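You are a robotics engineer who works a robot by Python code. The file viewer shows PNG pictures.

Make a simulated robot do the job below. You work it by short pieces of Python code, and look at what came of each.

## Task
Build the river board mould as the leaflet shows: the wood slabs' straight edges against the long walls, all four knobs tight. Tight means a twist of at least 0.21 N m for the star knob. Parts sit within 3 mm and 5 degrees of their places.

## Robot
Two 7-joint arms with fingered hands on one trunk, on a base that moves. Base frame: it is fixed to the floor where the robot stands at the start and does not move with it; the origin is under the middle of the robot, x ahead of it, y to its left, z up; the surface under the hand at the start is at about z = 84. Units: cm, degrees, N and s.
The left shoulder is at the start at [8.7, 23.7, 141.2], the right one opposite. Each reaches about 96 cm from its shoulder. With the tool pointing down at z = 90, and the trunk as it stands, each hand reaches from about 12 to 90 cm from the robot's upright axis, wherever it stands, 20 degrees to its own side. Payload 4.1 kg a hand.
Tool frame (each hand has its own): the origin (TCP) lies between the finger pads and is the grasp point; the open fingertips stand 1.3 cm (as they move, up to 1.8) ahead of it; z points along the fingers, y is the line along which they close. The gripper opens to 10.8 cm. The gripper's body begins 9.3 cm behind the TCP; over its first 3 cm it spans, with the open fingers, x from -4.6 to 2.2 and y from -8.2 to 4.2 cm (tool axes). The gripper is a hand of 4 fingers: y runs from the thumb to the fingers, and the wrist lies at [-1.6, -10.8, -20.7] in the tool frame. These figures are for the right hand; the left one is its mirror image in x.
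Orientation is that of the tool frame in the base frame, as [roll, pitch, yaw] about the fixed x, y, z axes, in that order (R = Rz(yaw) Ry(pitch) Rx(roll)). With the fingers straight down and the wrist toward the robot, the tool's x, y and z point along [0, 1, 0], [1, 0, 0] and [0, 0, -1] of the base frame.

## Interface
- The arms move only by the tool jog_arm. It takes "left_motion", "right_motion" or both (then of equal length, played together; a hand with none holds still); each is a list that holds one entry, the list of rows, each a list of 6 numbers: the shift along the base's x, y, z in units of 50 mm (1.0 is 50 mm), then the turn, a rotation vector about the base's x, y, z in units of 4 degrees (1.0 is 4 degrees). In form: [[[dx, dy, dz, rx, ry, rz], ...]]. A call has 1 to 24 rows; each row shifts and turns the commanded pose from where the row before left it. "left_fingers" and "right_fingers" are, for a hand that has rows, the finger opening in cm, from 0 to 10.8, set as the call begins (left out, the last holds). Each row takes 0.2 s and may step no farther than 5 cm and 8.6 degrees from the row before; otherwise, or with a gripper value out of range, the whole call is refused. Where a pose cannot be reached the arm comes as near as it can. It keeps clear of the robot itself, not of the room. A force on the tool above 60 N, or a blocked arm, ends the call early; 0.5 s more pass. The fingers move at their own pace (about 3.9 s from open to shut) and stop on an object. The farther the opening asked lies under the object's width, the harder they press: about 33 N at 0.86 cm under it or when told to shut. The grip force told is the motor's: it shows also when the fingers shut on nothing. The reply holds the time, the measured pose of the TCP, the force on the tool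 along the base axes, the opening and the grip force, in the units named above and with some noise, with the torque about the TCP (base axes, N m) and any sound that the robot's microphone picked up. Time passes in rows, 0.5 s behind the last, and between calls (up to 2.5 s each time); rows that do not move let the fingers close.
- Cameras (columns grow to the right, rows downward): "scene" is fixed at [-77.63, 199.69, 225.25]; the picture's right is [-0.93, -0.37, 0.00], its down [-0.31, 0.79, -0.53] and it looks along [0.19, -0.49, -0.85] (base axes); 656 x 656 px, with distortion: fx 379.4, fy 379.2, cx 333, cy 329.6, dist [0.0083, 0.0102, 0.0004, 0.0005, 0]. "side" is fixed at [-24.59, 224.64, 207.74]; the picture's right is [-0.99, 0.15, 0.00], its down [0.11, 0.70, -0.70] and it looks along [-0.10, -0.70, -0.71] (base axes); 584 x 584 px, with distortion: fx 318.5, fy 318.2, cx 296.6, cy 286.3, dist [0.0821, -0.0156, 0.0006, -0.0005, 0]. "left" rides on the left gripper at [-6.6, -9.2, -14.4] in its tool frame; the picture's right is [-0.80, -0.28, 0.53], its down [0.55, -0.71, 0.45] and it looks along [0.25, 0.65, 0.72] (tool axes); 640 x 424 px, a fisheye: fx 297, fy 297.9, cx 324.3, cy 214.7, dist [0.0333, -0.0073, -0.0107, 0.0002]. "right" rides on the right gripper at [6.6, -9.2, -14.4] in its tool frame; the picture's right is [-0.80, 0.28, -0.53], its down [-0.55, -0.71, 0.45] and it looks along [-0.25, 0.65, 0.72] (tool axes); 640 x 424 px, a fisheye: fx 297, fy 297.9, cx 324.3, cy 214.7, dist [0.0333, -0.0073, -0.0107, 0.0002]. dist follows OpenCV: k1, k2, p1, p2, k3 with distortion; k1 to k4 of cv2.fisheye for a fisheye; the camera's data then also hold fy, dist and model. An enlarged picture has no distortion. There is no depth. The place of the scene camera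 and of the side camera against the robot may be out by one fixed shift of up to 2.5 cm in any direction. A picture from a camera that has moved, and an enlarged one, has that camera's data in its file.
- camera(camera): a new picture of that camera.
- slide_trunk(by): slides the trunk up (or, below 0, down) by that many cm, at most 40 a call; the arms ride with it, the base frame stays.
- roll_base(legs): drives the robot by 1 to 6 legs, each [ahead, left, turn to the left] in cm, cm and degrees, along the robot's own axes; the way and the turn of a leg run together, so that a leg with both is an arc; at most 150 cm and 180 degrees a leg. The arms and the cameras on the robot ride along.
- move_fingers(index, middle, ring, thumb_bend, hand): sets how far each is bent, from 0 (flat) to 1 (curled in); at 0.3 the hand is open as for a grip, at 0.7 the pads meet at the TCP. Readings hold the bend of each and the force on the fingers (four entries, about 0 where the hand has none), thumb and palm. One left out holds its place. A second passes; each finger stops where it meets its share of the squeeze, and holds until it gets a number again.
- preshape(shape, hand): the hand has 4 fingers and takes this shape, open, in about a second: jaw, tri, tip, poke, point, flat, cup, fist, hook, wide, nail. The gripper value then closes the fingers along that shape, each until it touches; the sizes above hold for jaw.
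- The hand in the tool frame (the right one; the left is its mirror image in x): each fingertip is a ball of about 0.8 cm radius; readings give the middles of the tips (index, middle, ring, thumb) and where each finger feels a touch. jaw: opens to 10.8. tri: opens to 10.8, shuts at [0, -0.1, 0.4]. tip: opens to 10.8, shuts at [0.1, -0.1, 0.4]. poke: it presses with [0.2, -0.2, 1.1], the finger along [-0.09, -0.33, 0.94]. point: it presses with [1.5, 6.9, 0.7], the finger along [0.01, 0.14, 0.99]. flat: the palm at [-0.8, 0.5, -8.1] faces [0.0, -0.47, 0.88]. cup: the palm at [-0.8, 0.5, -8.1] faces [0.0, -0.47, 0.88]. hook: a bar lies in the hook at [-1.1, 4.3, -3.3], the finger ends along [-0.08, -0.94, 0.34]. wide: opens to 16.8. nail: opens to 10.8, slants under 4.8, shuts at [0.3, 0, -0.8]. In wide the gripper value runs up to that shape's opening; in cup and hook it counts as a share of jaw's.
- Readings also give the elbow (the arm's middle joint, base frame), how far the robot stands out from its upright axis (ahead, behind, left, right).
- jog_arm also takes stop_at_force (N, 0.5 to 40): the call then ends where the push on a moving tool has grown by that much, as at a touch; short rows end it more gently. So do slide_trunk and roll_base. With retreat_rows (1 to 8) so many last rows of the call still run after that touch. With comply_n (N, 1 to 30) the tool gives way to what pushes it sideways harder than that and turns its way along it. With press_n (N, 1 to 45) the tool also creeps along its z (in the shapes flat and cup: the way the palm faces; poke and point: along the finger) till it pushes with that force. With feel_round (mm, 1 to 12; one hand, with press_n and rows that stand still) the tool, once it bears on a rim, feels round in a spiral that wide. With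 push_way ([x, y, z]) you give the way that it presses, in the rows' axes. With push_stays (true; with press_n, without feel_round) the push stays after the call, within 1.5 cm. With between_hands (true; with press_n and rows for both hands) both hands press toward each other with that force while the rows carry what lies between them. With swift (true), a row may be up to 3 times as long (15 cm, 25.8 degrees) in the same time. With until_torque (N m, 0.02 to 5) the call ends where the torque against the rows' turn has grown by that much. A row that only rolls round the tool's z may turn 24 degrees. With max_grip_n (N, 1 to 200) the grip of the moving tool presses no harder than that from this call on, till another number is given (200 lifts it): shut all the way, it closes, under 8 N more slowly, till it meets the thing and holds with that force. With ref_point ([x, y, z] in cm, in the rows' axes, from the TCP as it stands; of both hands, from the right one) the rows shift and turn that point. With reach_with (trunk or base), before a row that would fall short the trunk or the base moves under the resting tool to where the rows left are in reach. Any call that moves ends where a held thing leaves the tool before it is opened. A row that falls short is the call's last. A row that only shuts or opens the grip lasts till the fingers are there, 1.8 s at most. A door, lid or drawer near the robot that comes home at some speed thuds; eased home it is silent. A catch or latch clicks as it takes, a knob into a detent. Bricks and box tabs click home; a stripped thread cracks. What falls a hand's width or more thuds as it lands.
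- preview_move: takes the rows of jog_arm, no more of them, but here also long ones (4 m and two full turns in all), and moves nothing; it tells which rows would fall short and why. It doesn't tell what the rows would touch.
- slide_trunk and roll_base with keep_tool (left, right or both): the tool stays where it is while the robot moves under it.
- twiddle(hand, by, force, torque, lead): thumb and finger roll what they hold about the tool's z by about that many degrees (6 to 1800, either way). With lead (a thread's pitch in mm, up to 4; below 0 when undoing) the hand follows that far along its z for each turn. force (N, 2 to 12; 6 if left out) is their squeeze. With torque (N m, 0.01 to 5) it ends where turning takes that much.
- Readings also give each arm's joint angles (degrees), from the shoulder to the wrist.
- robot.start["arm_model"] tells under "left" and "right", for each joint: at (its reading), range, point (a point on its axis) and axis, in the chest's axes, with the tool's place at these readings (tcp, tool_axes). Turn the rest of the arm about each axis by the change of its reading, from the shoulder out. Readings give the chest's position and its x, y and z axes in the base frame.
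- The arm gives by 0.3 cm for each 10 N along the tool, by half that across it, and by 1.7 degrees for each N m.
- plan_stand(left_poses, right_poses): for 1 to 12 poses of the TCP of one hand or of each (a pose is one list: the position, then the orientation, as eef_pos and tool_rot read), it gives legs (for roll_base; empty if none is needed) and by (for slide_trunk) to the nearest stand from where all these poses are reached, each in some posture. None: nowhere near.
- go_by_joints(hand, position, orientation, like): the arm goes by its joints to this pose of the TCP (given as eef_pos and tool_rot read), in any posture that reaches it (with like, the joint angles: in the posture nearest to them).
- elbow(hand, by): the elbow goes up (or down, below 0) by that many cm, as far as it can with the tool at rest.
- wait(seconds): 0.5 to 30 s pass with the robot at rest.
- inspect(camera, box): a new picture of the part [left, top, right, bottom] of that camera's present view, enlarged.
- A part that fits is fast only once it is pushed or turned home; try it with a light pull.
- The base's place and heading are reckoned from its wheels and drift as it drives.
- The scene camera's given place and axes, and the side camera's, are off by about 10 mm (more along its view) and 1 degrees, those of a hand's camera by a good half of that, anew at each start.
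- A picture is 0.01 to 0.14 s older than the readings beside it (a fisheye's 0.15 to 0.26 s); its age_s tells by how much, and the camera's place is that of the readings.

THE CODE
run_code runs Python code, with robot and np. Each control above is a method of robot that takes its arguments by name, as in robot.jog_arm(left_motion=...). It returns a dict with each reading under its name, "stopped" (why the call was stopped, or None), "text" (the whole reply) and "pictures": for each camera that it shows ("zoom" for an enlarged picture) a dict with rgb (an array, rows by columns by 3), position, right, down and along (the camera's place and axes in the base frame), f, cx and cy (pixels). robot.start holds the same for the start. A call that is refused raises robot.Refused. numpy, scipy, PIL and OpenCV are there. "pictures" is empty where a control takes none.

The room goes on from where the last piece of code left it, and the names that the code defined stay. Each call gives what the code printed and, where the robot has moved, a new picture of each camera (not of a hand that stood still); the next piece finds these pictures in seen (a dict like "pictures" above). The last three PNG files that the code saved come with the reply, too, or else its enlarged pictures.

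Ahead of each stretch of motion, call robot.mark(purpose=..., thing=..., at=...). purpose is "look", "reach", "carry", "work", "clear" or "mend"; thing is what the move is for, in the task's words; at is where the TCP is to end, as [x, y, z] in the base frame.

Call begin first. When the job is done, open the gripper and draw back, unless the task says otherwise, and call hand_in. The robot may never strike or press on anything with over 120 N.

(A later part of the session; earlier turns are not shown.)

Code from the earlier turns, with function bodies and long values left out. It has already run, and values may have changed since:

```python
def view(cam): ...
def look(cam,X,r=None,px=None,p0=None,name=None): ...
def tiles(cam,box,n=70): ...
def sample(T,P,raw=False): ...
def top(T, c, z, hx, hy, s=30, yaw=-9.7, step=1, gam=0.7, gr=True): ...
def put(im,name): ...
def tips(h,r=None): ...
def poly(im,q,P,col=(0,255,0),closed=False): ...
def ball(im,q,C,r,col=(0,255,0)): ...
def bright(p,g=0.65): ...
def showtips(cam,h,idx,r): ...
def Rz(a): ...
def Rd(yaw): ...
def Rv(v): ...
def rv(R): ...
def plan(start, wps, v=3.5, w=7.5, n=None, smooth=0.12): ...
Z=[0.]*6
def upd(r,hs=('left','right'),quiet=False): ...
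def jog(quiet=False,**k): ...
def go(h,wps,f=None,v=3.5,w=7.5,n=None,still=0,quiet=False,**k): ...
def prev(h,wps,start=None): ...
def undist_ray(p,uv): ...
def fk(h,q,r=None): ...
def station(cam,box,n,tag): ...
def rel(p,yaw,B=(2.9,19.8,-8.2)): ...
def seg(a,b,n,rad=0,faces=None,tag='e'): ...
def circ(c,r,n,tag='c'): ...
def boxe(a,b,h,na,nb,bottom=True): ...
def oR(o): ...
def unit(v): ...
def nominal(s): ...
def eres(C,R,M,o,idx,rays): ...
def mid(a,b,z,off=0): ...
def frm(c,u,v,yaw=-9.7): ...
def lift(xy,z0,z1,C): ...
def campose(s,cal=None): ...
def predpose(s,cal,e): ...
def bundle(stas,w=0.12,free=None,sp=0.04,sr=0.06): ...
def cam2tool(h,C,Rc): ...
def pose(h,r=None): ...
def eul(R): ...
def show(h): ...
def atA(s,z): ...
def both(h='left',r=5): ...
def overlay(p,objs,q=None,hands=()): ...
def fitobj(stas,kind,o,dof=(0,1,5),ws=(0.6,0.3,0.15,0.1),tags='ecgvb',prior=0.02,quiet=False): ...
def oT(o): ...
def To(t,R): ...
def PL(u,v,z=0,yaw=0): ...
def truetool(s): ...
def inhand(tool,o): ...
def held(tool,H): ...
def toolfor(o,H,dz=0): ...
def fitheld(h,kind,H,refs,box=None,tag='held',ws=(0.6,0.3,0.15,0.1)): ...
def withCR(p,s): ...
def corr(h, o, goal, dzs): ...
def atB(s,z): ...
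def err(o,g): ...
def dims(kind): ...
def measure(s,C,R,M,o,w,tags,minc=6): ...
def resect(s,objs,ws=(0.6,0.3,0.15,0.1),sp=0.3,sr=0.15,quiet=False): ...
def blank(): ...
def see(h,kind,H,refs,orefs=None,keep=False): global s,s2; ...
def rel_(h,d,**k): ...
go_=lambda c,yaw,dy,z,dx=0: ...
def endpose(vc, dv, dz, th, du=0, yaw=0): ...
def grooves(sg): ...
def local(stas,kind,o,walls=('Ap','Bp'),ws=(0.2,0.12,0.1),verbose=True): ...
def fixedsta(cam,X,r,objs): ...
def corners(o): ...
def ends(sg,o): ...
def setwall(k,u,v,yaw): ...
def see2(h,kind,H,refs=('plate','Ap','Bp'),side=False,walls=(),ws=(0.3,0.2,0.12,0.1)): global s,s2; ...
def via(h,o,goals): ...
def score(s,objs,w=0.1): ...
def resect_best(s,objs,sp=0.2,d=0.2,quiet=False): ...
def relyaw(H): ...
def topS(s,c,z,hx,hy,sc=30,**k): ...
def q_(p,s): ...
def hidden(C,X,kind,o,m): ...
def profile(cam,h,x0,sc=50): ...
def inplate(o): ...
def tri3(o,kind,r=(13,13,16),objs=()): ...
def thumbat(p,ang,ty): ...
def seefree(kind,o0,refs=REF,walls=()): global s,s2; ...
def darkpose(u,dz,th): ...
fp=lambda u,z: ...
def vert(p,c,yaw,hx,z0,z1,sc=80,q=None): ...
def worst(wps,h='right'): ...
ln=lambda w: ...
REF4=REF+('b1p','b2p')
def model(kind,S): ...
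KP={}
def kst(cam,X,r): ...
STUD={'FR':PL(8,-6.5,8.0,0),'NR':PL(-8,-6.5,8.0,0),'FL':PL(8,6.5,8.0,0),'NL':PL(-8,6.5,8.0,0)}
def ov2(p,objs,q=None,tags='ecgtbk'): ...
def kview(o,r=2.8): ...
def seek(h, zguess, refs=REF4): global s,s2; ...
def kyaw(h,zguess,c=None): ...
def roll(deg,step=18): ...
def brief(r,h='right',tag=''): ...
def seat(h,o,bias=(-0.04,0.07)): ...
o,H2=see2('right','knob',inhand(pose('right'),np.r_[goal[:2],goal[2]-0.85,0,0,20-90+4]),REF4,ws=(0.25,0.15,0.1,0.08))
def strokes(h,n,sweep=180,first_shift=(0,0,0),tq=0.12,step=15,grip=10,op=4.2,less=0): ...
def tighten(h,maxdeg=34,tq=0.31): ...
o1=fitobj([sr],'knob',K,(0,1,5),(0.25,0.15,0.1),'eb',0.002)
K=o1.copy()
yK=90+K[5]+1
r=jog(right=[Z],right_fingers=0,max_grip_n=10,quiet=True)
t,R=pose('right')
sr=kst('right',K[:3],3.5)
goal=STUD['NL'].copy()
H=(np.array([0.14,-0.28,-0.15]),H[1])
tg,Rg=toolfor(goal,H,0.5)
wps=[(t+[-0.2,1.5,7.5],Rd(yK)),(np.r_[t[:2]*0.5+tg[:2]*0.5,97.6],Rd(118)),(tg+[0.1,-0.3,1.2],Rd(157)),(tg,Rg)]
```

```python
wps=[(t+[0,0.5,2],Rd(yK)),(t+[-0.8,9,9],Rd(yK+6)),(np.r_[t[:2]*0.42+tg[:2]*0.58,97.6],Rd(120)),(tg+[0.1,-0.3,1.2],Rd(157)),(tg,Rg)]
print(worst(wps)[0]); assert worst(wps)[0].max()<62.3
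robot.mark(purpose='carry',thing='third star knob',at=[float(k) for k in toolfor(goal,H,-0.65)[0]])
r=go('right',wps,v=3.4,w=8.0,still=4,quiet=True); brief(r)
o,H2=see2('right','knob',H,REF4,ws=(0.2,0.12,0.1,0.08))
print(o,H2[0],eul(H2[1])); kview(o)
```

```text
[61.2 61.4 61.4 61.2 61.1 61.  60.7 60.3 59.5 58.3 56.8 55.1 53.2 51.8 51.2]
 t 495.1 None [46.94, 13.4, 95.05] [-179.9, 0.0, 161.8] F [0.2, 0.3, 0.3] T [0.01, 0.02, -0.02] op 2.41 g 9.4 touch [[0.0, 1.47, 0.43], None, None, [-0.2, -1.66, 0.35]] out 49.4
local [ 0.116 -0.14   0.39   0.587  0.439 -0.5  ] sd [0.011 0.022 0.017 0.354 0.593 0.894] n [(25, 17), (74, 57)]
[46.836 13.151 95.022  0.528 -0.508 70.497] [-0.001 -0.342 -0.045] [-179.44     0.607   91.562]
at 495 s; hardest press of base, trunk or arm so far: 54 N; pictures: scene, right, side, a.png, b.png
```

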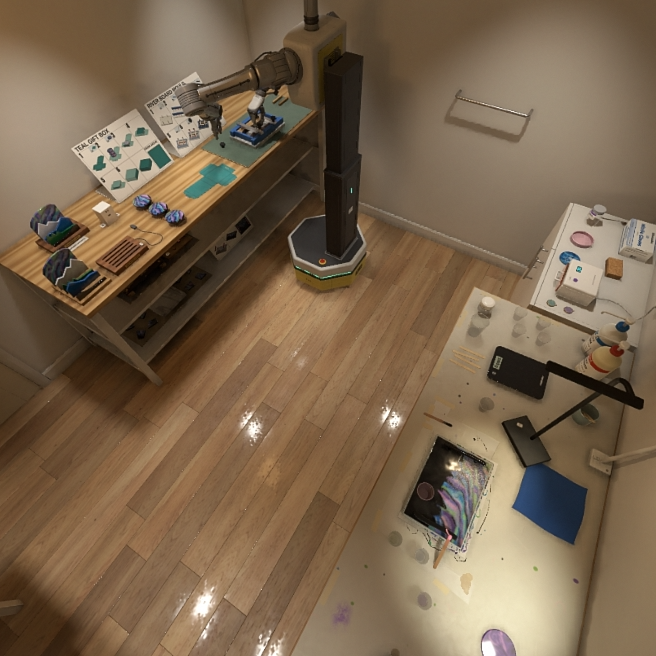

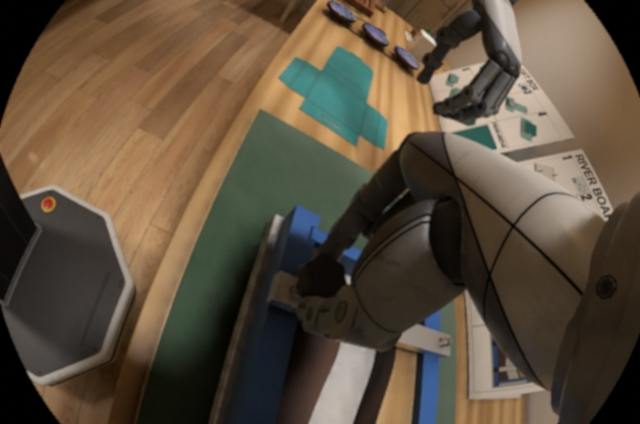

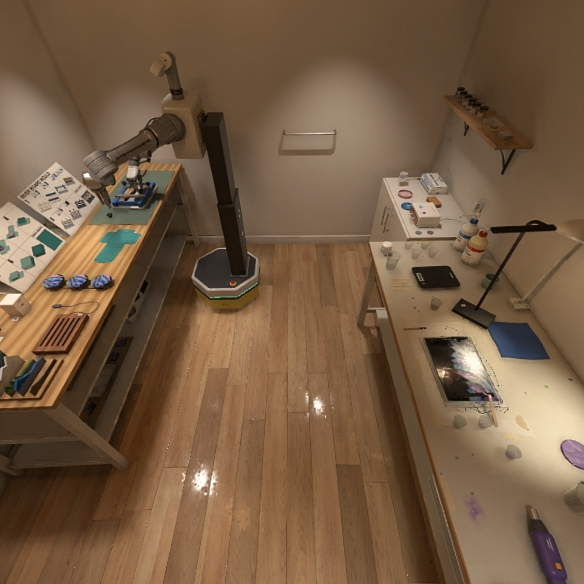

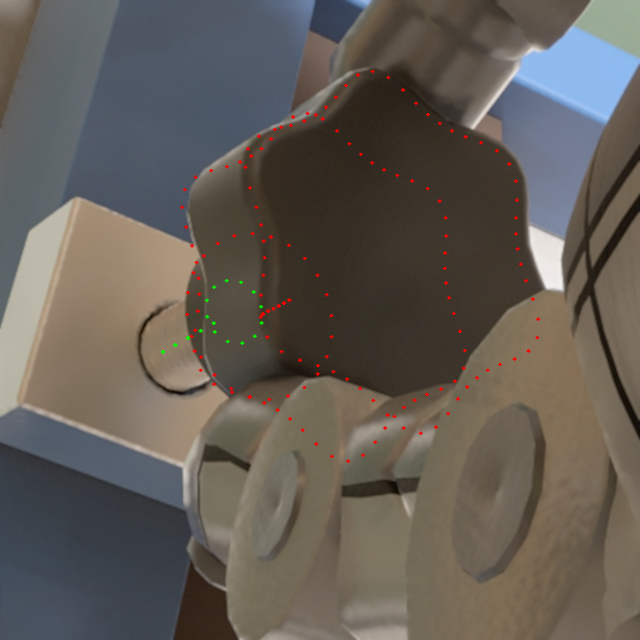

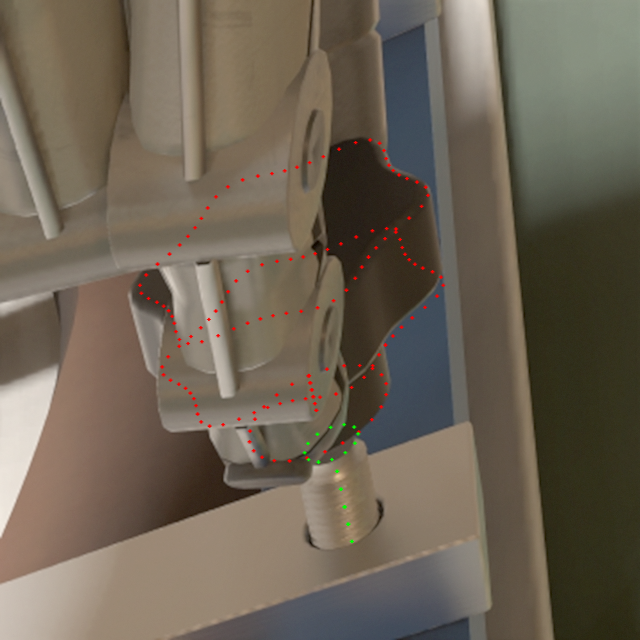

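```python
r=seat('right',o,bias=(-0.07,0.04))
sl=kst('left',goal[:3]+[0,0,-2],3); put(ov2(sl['T'][0],[],None),'a.png')
sr=kst('right',goal[:3]+[0,0,-2],3); put(ov2(sr['T'][0],[],None),'b.png')
```

```text
shift [-0.142  0.178 -0.24 ] [-0.149  0.202 -1.01 ]
 t 497.1 None [46.67, 13.59, 94.03] [-179.9, 0.1, 161.8] F [1.0, -1.9, -1.0] T [-0.02, -0.02, -0.01] op 2.4 g 10.2 touch [[0.01, 1.21, 0.38], None, None, [-0.08, -1.65, 0.33]] out 49.1
dz -0.5433971472491237
at 497 s; hardest press of base, trunk or arm so far: 54 N; pictures: scene, right, side, a.png, b.png
```

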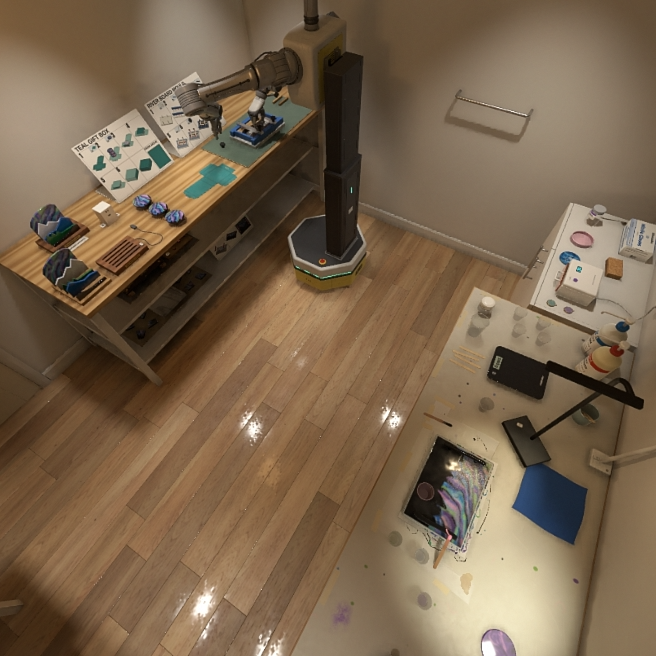

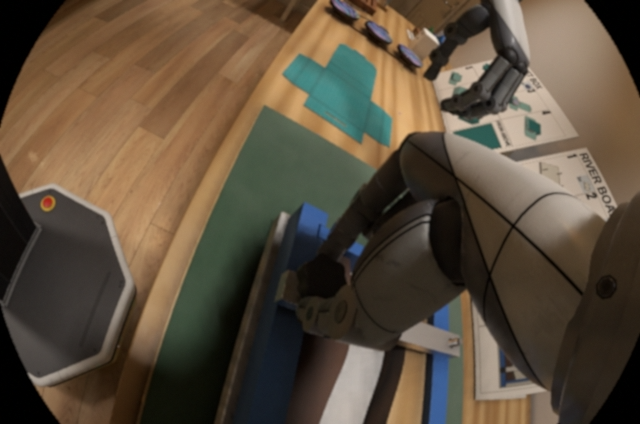

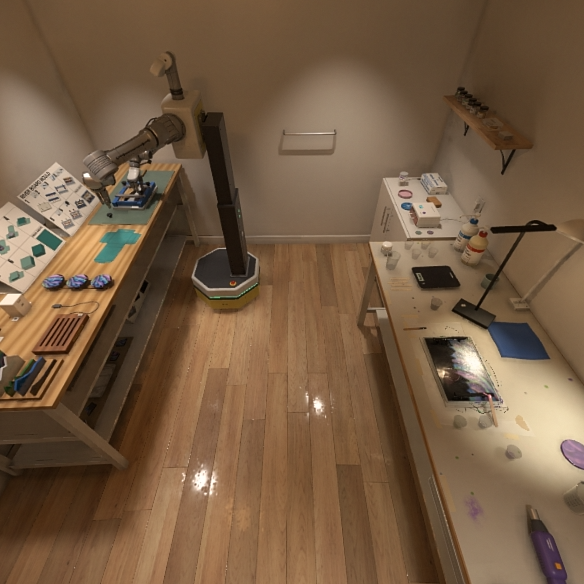

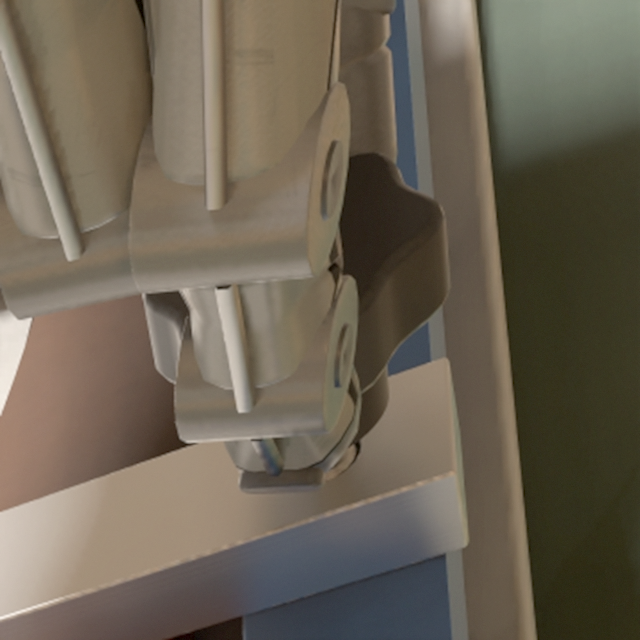

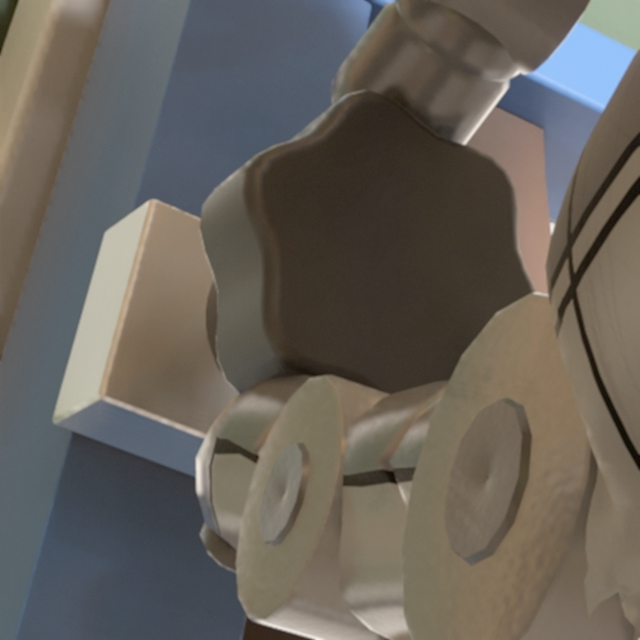

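```python
t,R=pose('right')
robot.mark(purpose='work',thing='third star knob',at=[float(t[0]),float(t[1]),float(t[2]-0.65)])
r=jog(quiet=True,right=[[-0.003,-0.017,0,0,0,-1.0],[-0.003,-0.017,0,0,0,-2.0]]+roll(-110,12),press_n=2,until_torque=0.15); brief(r); print(r['right_joint angles'],r['right_elbow'],pose('right')[0]-t)
if not r['stopped'] and np.linalg.norm(r['right_contact_force'])<7: r=strokes('right',3)
print(r['right_joint angles'],r['right_elbow'],pose('right')[0]-t)
sl=kst('left',goal[:3]+[0,0,-2],3); put(ov2(sl['T'][0],[],None),'a.png')
sr=kst('right',goal[:3]+[0,0,-2],3); put(ov2(sr['T'][0],[],None),'b.png')
```

```text
t 500.1 None [46.88, 13.48, 93.83] [179.8, -0.4, 40.0] F [7.7, -2.7, 1.4] T [-0.06, -0.12, 0.06] op 2.33 g 9.5 touch [[0.12, 1.64, 0.55], None, None, [-0.13, -1.37, 0.27]] out 30.3
[7.1, -7.3, -51.5, 98.7, -38.4, -107.9, 83.6] [13.01, 1.78, 103.25] [ 0.019 -0.33  -0.26 ]
[7.1, -7.3, -51.5, 98.7, -38.4, -107.9, 83.6] [13.01, 1.78, 103.25] [ 0.019 -0.33  -0.26 ]
at 500 s; hardest press of base, trunk or arm so far: 54 N; pictures: scene, right, side, a.png, b.png
```

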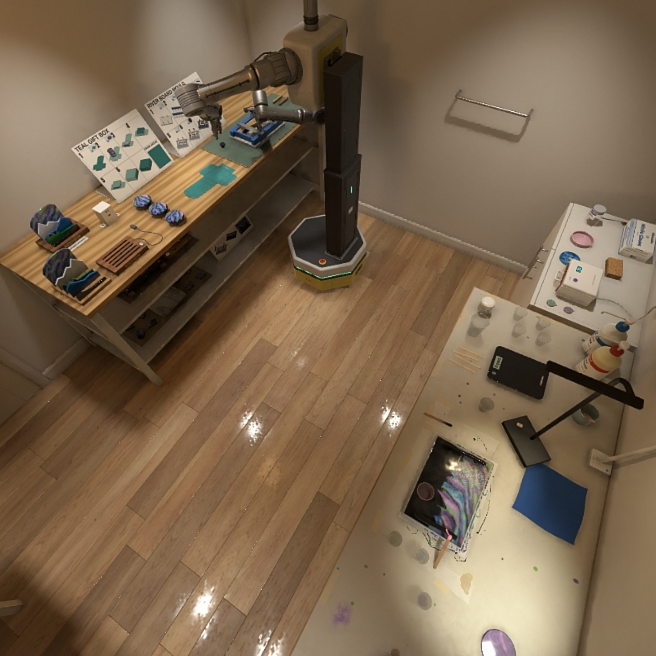

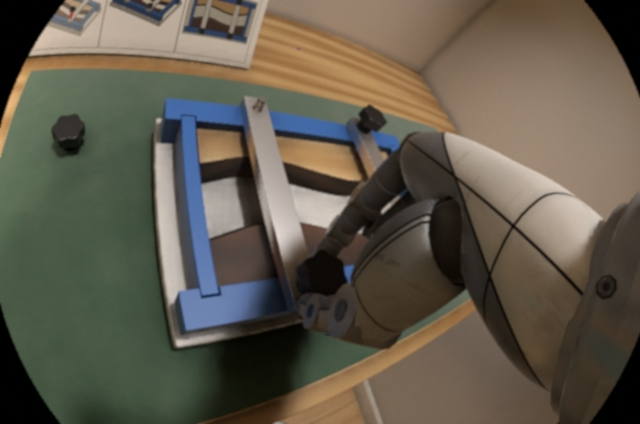

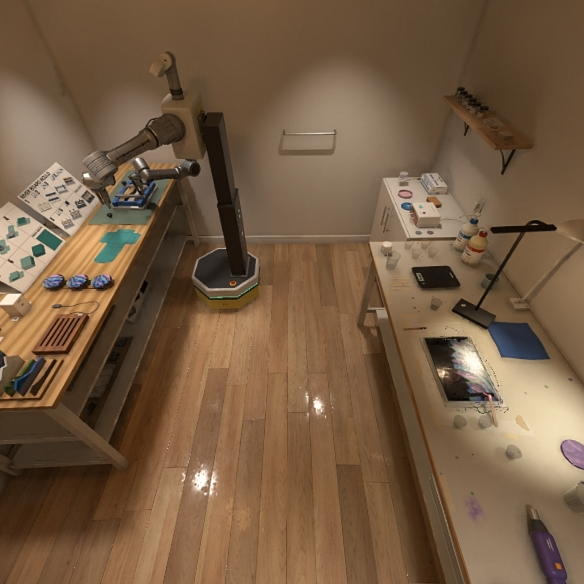

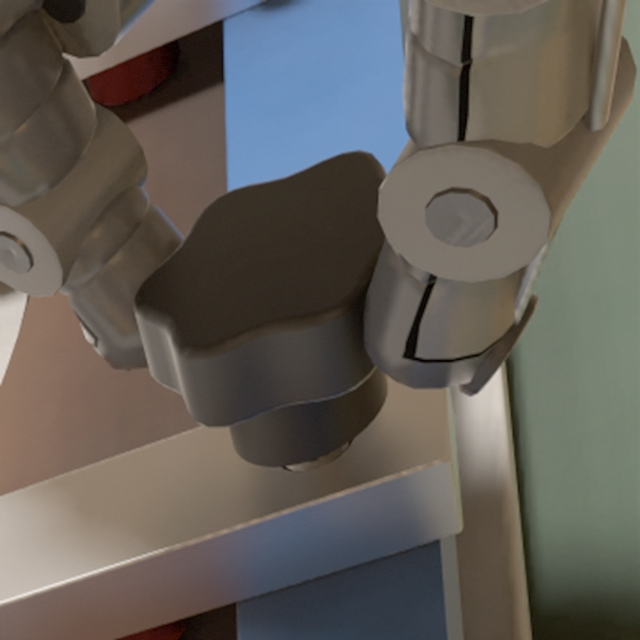

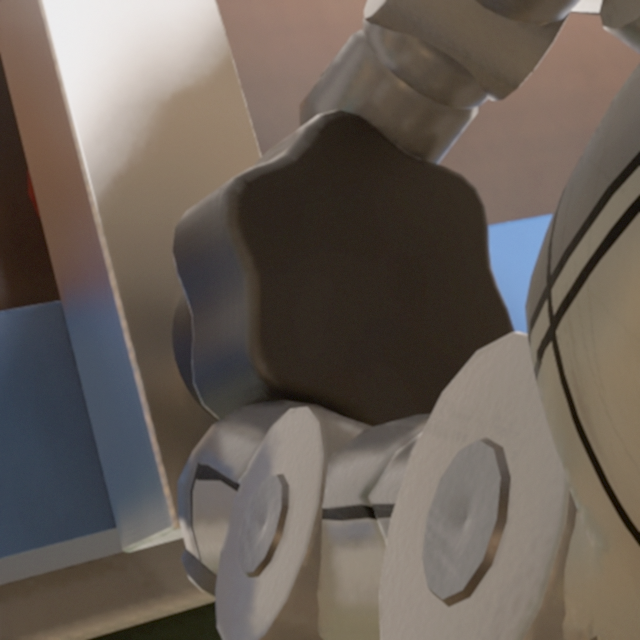

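```python
r=strokes('right',3,first_shift=(0.17,-0.10,-0.08))
print(r['right_joint angles'],r['right_elbow'],pose('right')[0]-t)
sl=kst('left',goal[:3]+[0,0,-2],3); put(ov2(sl['T'][0],[],None),'a.png')
```

```text
0 t 509.1 None [46.88, 13.17, 93.47] [179.7, -0.1, 39.7] F [2.8, -2.2, 0.0] T [-0.03, -0.01, 0.02] op 2.51 g 10.0 touch [[0.22, 1.47, 0.55], None, None, [-0.06, -1.46, 0.26]] out 30.3
1 t 517.1 None [46.86, 13.26, 93.6] [179.8, 0.0, 40.1] F [2.1, -1.8, 0.5] T [-0.03, -0.05, 0.03] op 2.35 g 9.6 touch [[-0.01, 1.49, 0.4], None, None, [-0.07, -1.54, 0.32]] out 30.4
2 t 524.9 None [46.9, 13.25, 93.37] [180.0, -0.2, 39.9] F [1.9, -2.8, 0.2] T [-0.02, 0.0, 0.03] op 2.42 g 10.0 touch [[0.29, 1.44, 0.49], None, None, [-0.12, -1.53, 0.26]] out 30.5
[14.4, 0.2, -59.3, 100.7, -26.3, -114.1, 94.5] [16.83, -3.29, 103.63] [ 0.208 -0.534 -0.798]
at 525 s; hardest press of base, trunk or arm so far: 54 N; pictures: scene, right, side, a.png
```

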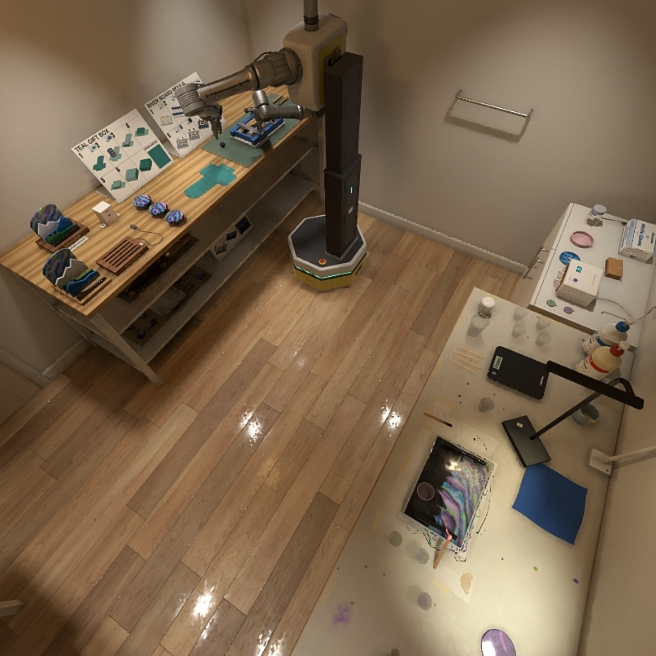

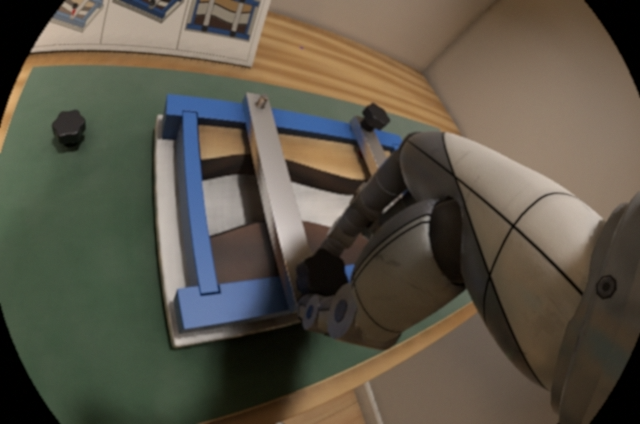

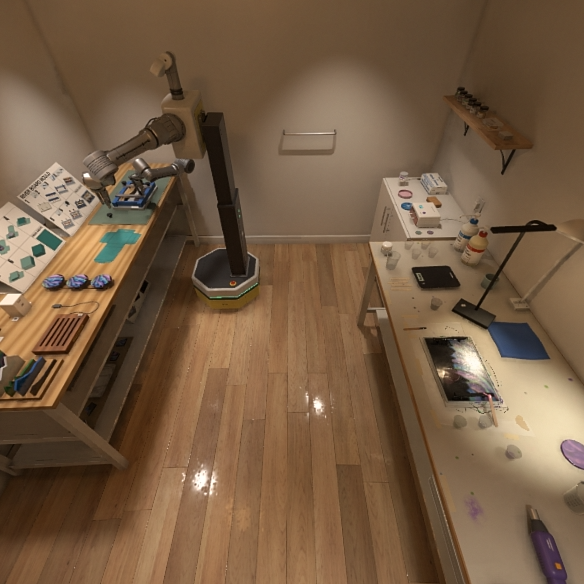

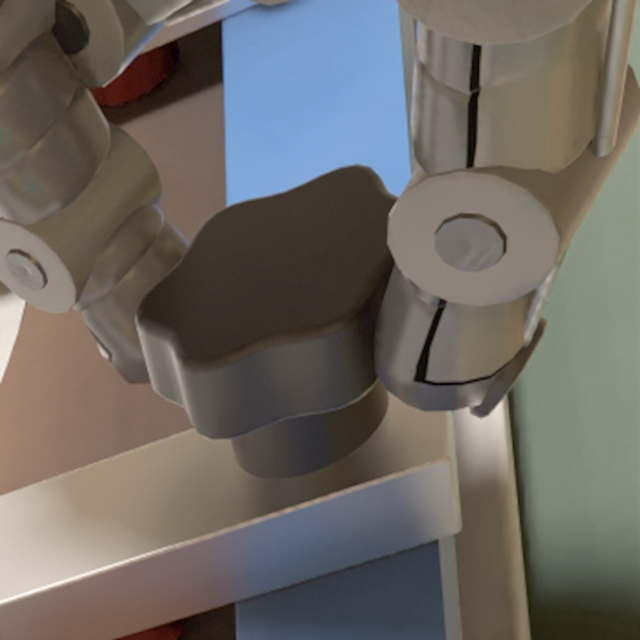

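```python
r=strokes('right',4,first_shift=(0.03,-0.03,0))
if not r['stopped'] and np.linalg.norm(r['right_contact_force'])<7:
    r=strokes('right',1,step=10)
if r['stopped'] and 'torque' in r['stopped']:
    r=tighten('right',min(44,r['right_tool_rot'][2]%360-32),tq=0.32)
sl=kst('left',goal[:3]+[0,0,-2],3); put(ov2(sl['T'][0],[],None),'a.png')
sr=kst('right',goal[:3]+[0,0,-2],3); put(ov2(sr['T'][0],[],None),'b.png')
```

```text
0 t 532.9 None [46.93, 13.26, 93.35] [-179.9, 0.1, 39.9] F [1.4, 0.1, -0.7] T [-0.04, -0.01, 0.04] op 2.54 g 10.0 touch [[-0.01, 1.53, 0.37], None, None, [-0.09, -1.5, 0.27]] out 30.5
1 t 541.1 None [46.97, 13.27, 93.32] [179.9, -0.1, 40.1] F [2.6, -0.7, -0.8] T [0.0, -0.01, -0.01] op 2.53 g 10.2 touch [[-0.02, 1.55, 0.41], None, None, [-0.02, -1.51, 0.35]] out 30.5
2 t 549.1 None [46.83, 13.2, 93.23] [179.9, 0.2, 39.9] F [0.6, -3.9, -1.0] T [0.01, 0.0, 0.05] op 2.44 g 10.0 touch [[0.12, 1.51, 0.46], None, None, [-0.03, -1.48, 0.33]] out 30.5
3 t 557.0 None [46.93, 13.25, 93.25] [179.8, 0.0, 40.3] F [1.9, -2.1, 0.4] T [-0.03, -0.01, -0.01] op 2.4 g 10.4 touch [[-0.02, 1.46, 0.5], None, None, [0.0, -1.48, 0.22]] out 30.5
0 t 566.2 stopped in row 18 (right hand): the torque grew by the amount asked; the commanded pose is now the measured one [46.97, 13.27, 93.08] [-180.0, -0.3, 63.3] F [1.1, 2.8, -0.5] T [-0.02, -0.05, 0.06] op 2.35 g 10.2 touch [[0.08, 1.42, 0.51], None, None, [0.03, -1.54, 0.35]] out 34.9
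tight t 572.4 stopped in row 15 (right hand): the torque grew by the amount asked; the commanded pose is now the measured one [46.99, 13.27, 93.06] [-179.8, 0.0, 38.9] F [0.1, -0.8, -1.2] T [0.03, -0.01, 0.25] op 2.14 g 22.3 touch [[-0.13, 1.36, 0.38], None, None, [0.0, -1.66, 0.26]] out 30.5
['t: 572.4', "right joints allow a turn about the tool's z of: [0.0, -360.0]", 'stands out: [60.6, 28.9, 64.3, 30.5]', 'hardest press of base, trunk or arm so far: 54 N', 'stops so far: 1', 'stopped in row 15 (right hand): the torque grew by the amount asked; the commanded pose is now the measured one']
at 572 s; hardest press of base, trunk or arm so far: 54 N; pictures: scene, right, side, a.png, b.png
```

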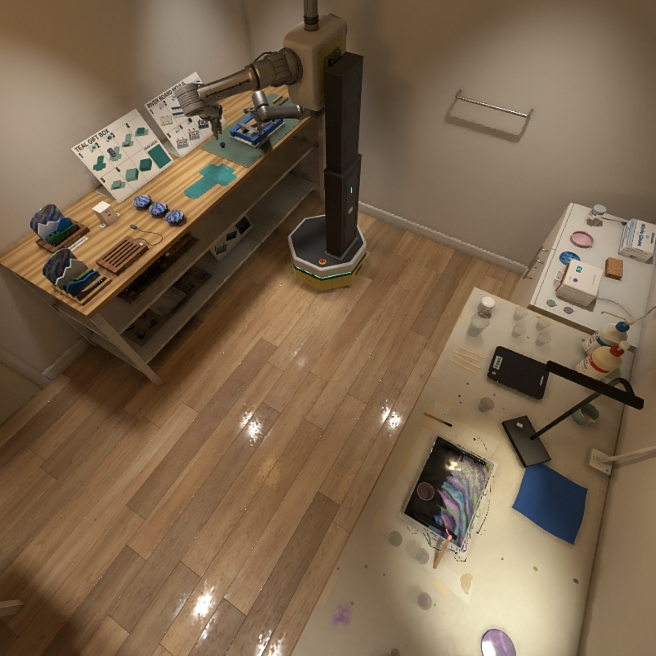

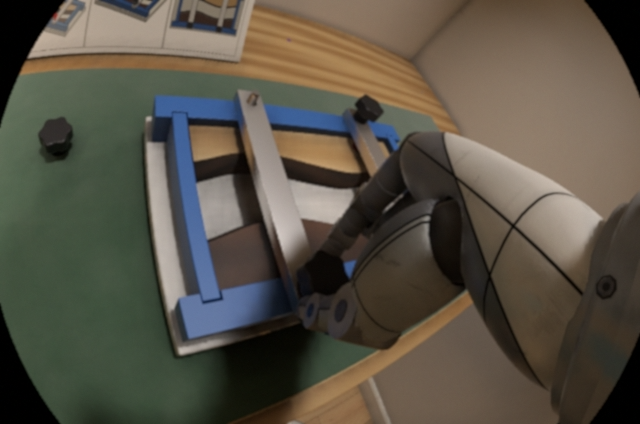

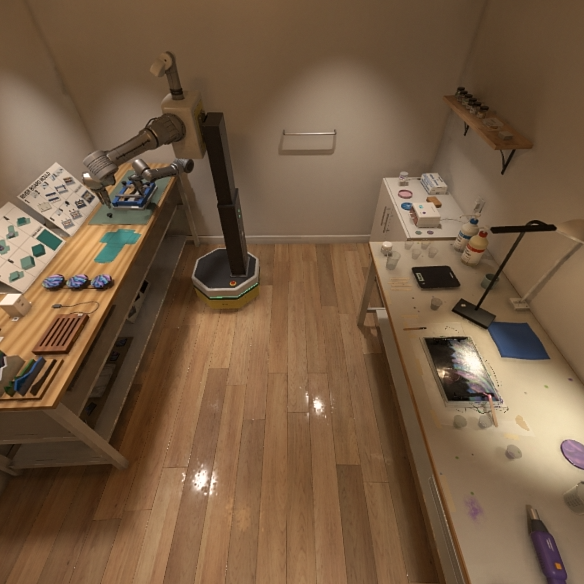

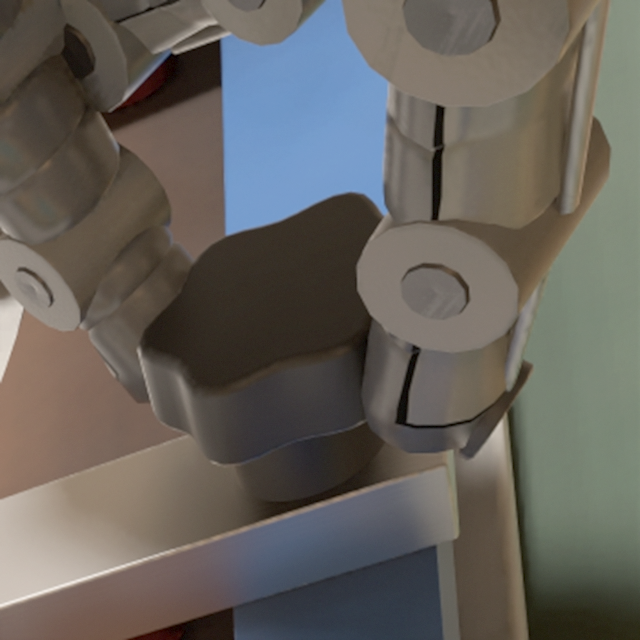

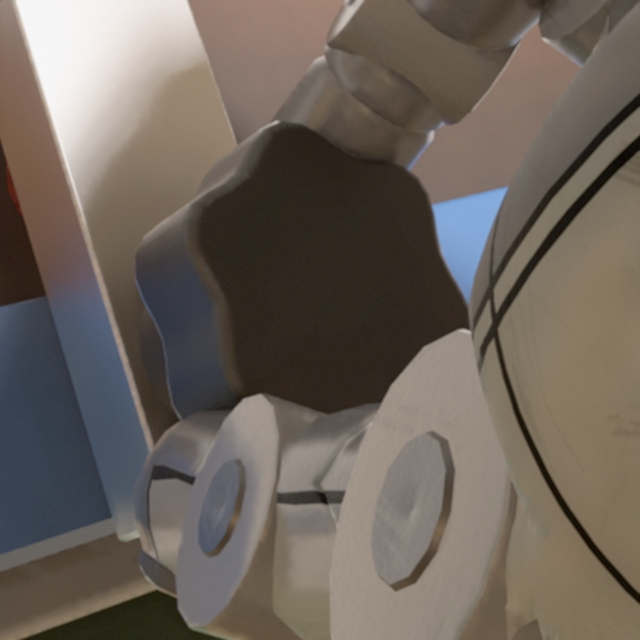

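```python
rows=[[0,0,0,0,0,-0.375]]*3
pv=robot.preview_move(right_motion=[rows]); print(pv['text'])
if 'every row' in pv['text']:
    r=jog(quiet=True,right=rows); brief(r); print(r['right_joint angles']); print([l for l in r['text'].split('\n') if not l.startswith(('left_','right_','chest','trunk','robot'))])
```

```text
every row is in reach
right fingertips at the last pose, as now bent (base frame): [[48.0, 11.8, 92.7], [46.0, 13.0, 99.4], [44.5, 12.1, 100.2], [45.7, 15.0, 92.8]]
 t 573.5 None [46.95, 13.28, 93.06] [-179.9, 0.1, 34.8] F [1.9, -0.7, -0.6] T [0.0, -0.03, 0.4] op 2.07 g 22.1 touch [[-0.12, 1.55, 0.32], None, None, [0.02, -1.6, 0.28]] out 30.2
[13.4, -2.6, -56.9, 97.7, -28.7, -115.1, 96.2]
['t: 573.5', "right joints allow a turn about the tool's z of: [0.0, -360.0]", 'stands out: [60.6, 28.9, 64.3, 30.2]', 'hardest press of base, trunk or arm so far: 54 N', 'stops so far: 1']
at 574 s; hardest press of base, trunk or arm so far: 54 N; pictures: scene, right, side
```

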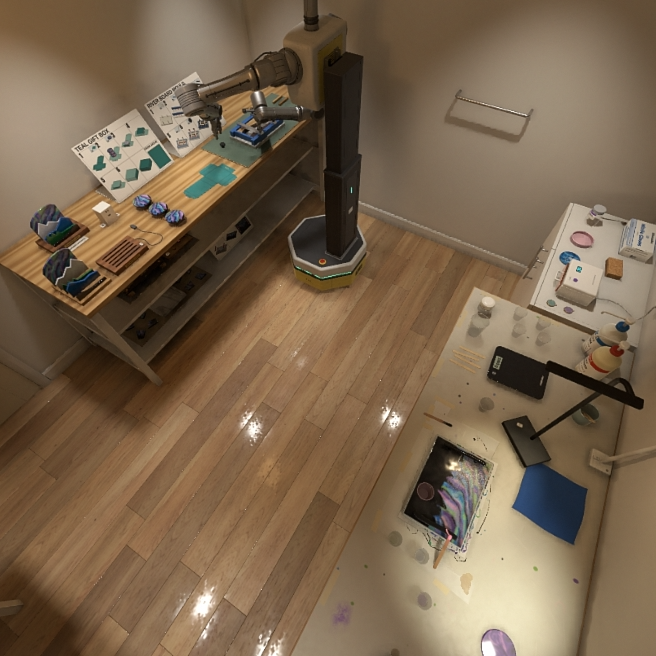

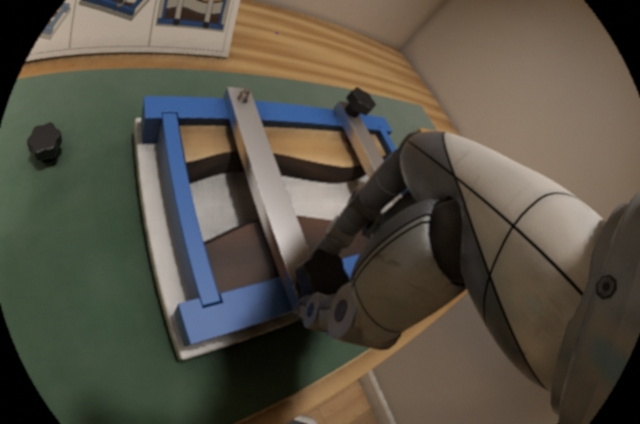

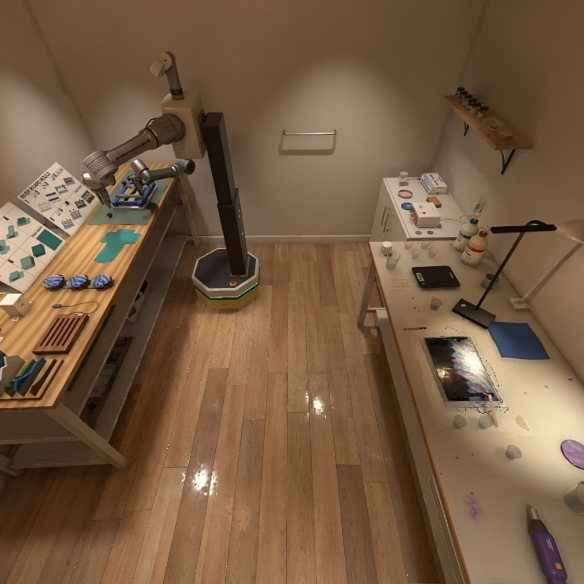

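```python
K=KP['K1']; t,R=pose('right'); tl,Rl=pose('left'); yK=150.5
wps=[(t+[0,0,3.2],R),go_(K+[-3,-2,0,0,0,0],yK-18,0.1,95),go_(K,yK,0.15,89.6,dx=-0.1)]
rr=plan((t,R),wps,3.0,8.2); rl=plan((tl,Rl),[(tl+[-4,9,2.5],Rl)],n=7)
rr+=[Z]*3; rl+=[Z]*(len(rr)-len(rl)); print(len(rr),worst(wps)[0].max())
pv=robot.preview_move(right_motion=[rr[:-3]+[[0,0,-0.6,0,0,0]]],left_motion=[rl[:-2]]); print(pv['text'])
assert 'every row' in pv['text']
robot.mark(purpose='clear',thing='third star knob',at=[float(t[0]),float(t[1]),float(t[2]+3)])
r=jog(right=[Z],right_fingers=3.9,quiet=True); brief(r)
robot.mark(purpose='reach',thing='fourth star knob',at=[float(K[0]),float(K[1]),86.7])
r=jog(right=rr,left=rl,left_fingers=8,quiet=True); brief(r); brief(r,'left')
sr=kst('right',K[:3],3.5)
o1=fitobj([sr],'knob',K,(0,1,5),(0.3,0.15,0.1),'eb',0.002)
put(overlay(sr['T'][0],[('knob',o1)]),'a.png')
```

```text
20 37.0
right hand would fall short: row 2 (row 2: the arm would meet the robot's body; short by 0.4 cm and 0.0 degrees; another posture of the arm reaches the last pose; with reach_with the robot looks for a place from which the rows are in reach)
left fingertips at the last pose, as now bent (base frame): [[55.3, 43.2, 101.8], [57.0, 43.8, 101.8], [58.6, 44.5, 102.2], [54.3, 48.5, 102.0]]
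right fingertips at the last pose, as now bent (base frame): [[66.9, 28.8, 86.4], [66.6, 26.4, 93.0], [68.1, 25.4, 93.8], [65.0, 25.3, 86.4]]
Traceback (most recent call last):
  File "code115", line 6, in <module>
    assert 'every row' in pv['text']
           ^^^^^^^^^^^^^^^^^^^^^^^^^
AssertionError
at 574 s; hardest press of base, trunk or arm so far: 54 N; pictures: scene, side
```

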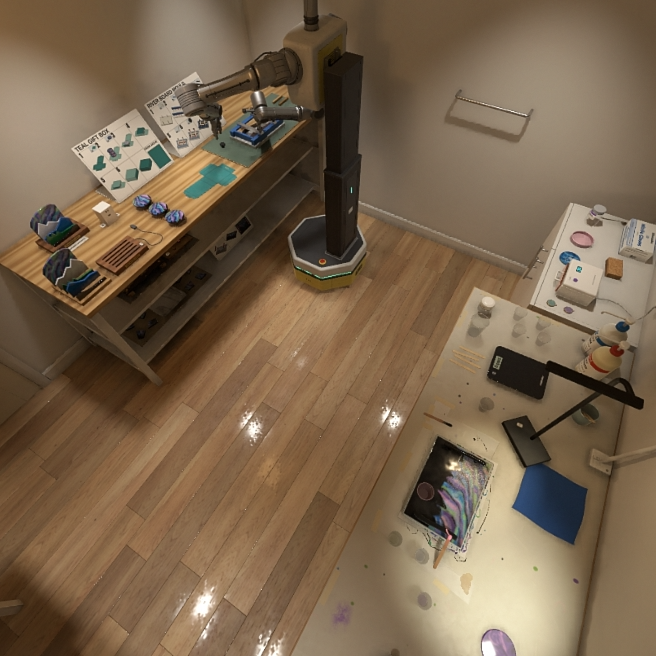

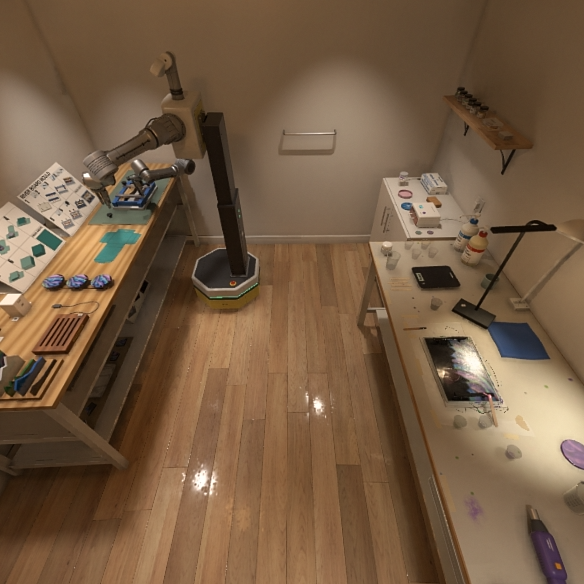

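```python
wps=[(t+[0,0,3.4],Rd(60)),go_(K+[-3,-2,0,0,0,0],yK-18,0.1,95),go_(K,yK,0.15,89.6,dx=-0.1)]
rr=plan((t,R),wps,3.0,8.2); rl=plan((tl,Rl),[(tl+[-4,9,2.5],Rl)],n=7)
rr+=[Z]*3; rl+=[Z]*(len(rr)-len(rl)); print(len(rr),worst(wps)[0].max(),np.abs(np.array(rr)[:,3:]).max()*4)
pv=robot.preview_move(right_motion=[rr[:-3]+[[0,0,-0.6,0,0,0]]],left_motion=[rl[:-2]]); print(pv['text'])
assert 'every row' in pv['text']
robot.mark(purpose='clear',thing='third star knob',at=[float(t[0]),float(t[1]),float(t[2]+3)])
r=jog(right=[Z],right_fingers=4.1,quiet=True); brief(r)
robot.mark(purpose='reach',thing='fourth star knob',at=[float(K[0]),float(K[1]),86.7])
r=jog(right=rr,left=rl,left_fingers=8,quiet=True); brief(r); brief(r,'left')
sr=kst('right',K[:3],3.5)
o1=fitobj([sr],'knob',K,(0,1,5),(0.3,0.15,0.1),'eb',0.002)
put(overlay(sr['T'][0],[('knob',o1)]),'a.png')
```

```text
19 39.4 7.8726447695549675
every row is in reach
left fingertips at the last pose, as now bent (base frame): [[55.3, 43.2, 101.8], [57.0, 43.8, 101.8], [58.6, 44.5, 102.2], [54.3, 48.5, 102.0]]
right fingertips at the last pose, as now bent (base frame): [[66.9, 28.8, 86.3], [66.6, 26.5, 93.0], [68.1, 25.5, 93.8], [65.0, 25.3, 86.4]]
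 t 575.8 None [46.95, 13.29, 93.17] [-179.8, 0.1, 34.2] F [0.1, 0.4, 0.3] T [0.02, -0.02, 0.02] op 4.22 g 0.1 touch None out 30.2
 t 579.7 None [66.15, 27.26, 89.74] [179.9, -0.4, 149.6] F [-0.4, 0.2, -0.3] T [0.02, 0.01, 0.02] op 4.21 g 0.1 touch None out 30.6
 t 579.7 None [55.13, 45.91, 102.11] [-179.9, -0.1, 21.9] F [0.2, 0.4, 0.4] T [0.03, 0.0, -0.03] op 8.02 g 0.0 touch None out 30.6
knob [65.574 26.97  86.92   0.     0.    -1.202] n 61 in 46 sd [0.007 0.007 0.524]
at 580 s; hardest press of base, trunk or arm so far: 54 N; pictures: scene, right, left, side, a.png
```

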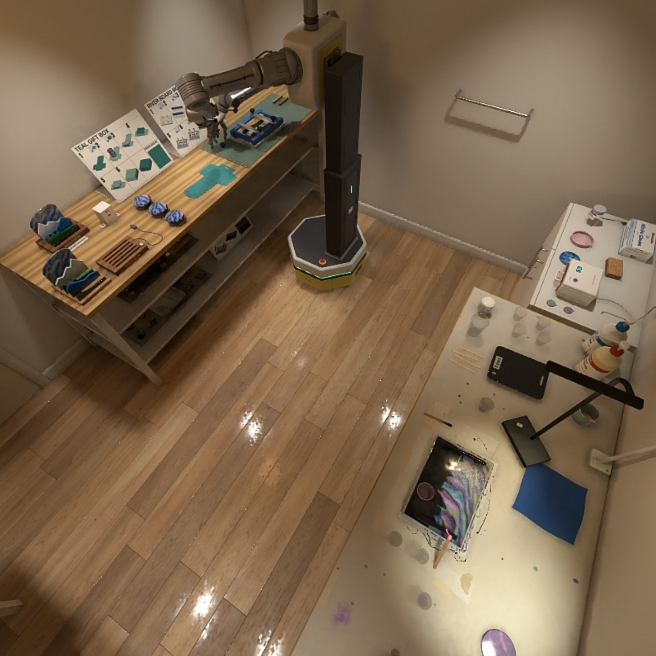

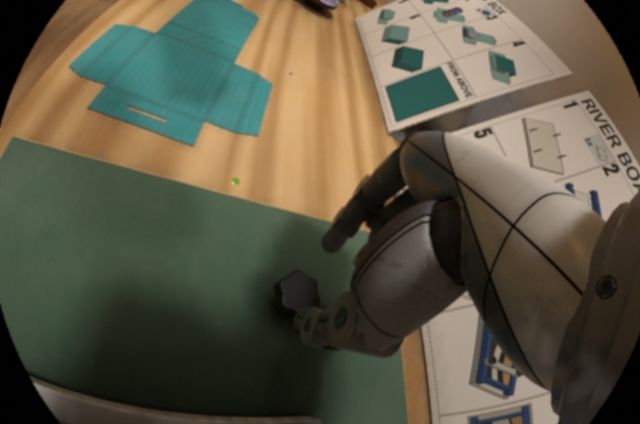

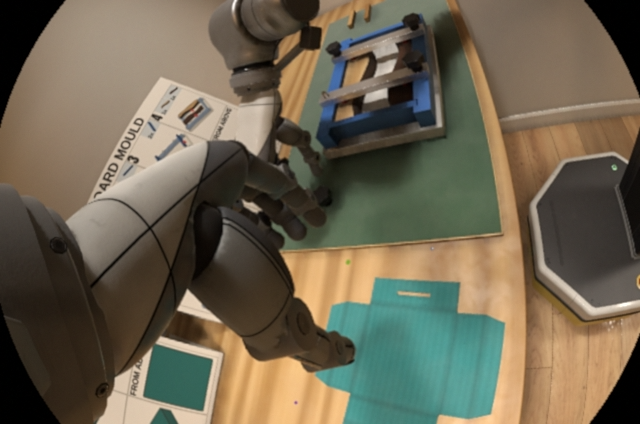

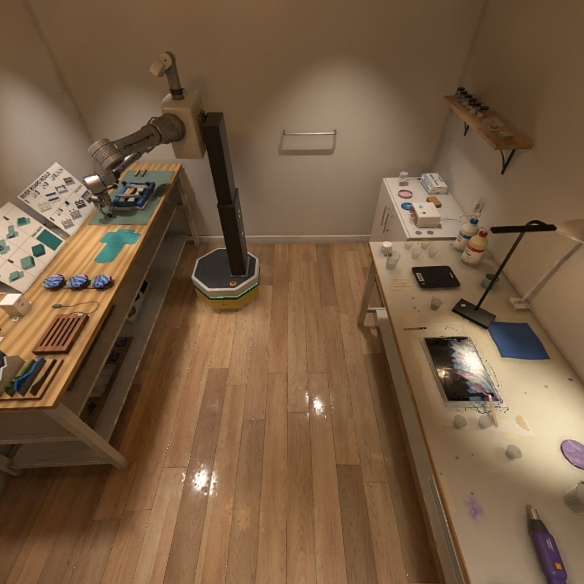

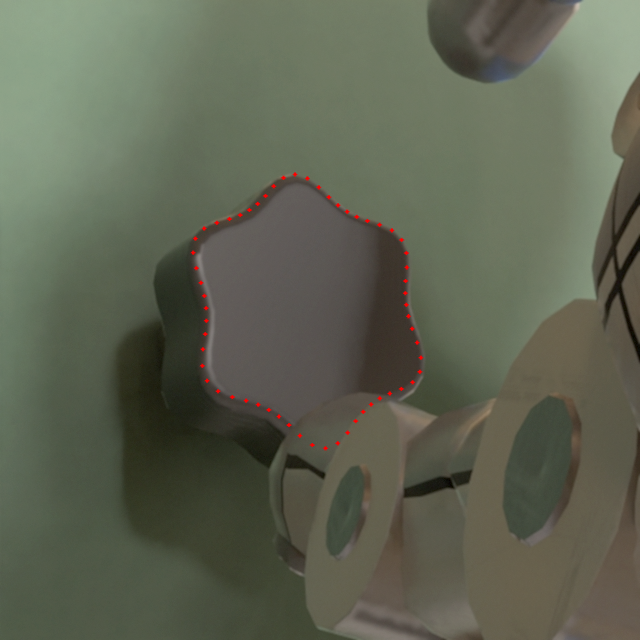

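```python
K=o1.copy(); yK=150+K[5]+1
r=go('right',[go_(K,yK,0.18,86.66,dx=-0.12)],v=1.2,quiet=True); brief(r)
r=jog(right=[Z],right_fingers=0,max_grip_n=10,quiet=True); brief(r)
assert 2.2<r['right_opening']<3.1 and r['right_grasp_force']>8
t,R=pose('right'); H=(np.array([0.12,-0.25,-0.2]),R.T@Rz(K[5]))
goal=STUD['FL'].copy(); goal[5]=K[5]+156-yK
tg,Rg=toolfor(goal,H,0.55)
wps=[(t+[0,-0.3,2.5],Rd(yK)),(np.r_[t[:2]*0.55+tg[:2]*0.45,95.8],Rd(153)),(tg+[0.1,0.6,1.0],Rd(156)),(tg,Rg)]
robot.mark(purpose='carry',thing='fourth star knob',at=[float(k) for k in toolfor(goal,H,-0.65)[0]])
r=go('right',wps,v=2.6,w=8.0,still=4,quiet=True); brief(r)
o,H2=see2('right','knob',H,REF4,ws=(0.2,0.12,0.1,0.08))
print(o,H2[0],eul(H2[1])); kview(o)
```

```text
t 581.1 None [65.85, 26.74, 86.69] [179.9, 0.4, 149.7] F [1.1, 0.6, 0.1] T [0.01, 0.01, 0.01] op 4.21 g 0.0 touch None out 30.4
 t 582.7 None [65.85, 26.73, 86.69] [180.0, 0.4, 149.7] F [0.4, -0.6, 0.0] T [-0.01, -0.01, 0.03] op 2.69 g 10.1 touch [[0.06, 1.43, 0.4], None, None, [-0.17, -1.5, 0.27]] out 30.4
 t 586.0 None [62.81, 10.62, 95.1] [-180.0, 0.2, 156.3] F [0.5, -0.1, -0.4] T [0.02, -0.01, -0.01] op 2.72 g 10.5 touch [[-0.01, 1.48, 0.4], None, None, [-0.06, -1.58, 0.35]] out 44.9
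local [ 0.059  0.05   0.723  1.493 -0.074  3.127] sd [0.011 0.018 0.012 0.29  0.295 0.764] n [(26, 21), (99, 75)]
[62.574 10.592 95.355  1.41  -0.494  8.121] [ 0.088 -0.316 -0.28 ] [-178.424    0.447  148.236]
at 586 s; hardest press of base, trunk or arm so far: 54 N; pictures: scene, right, side, a.png, b.png
```

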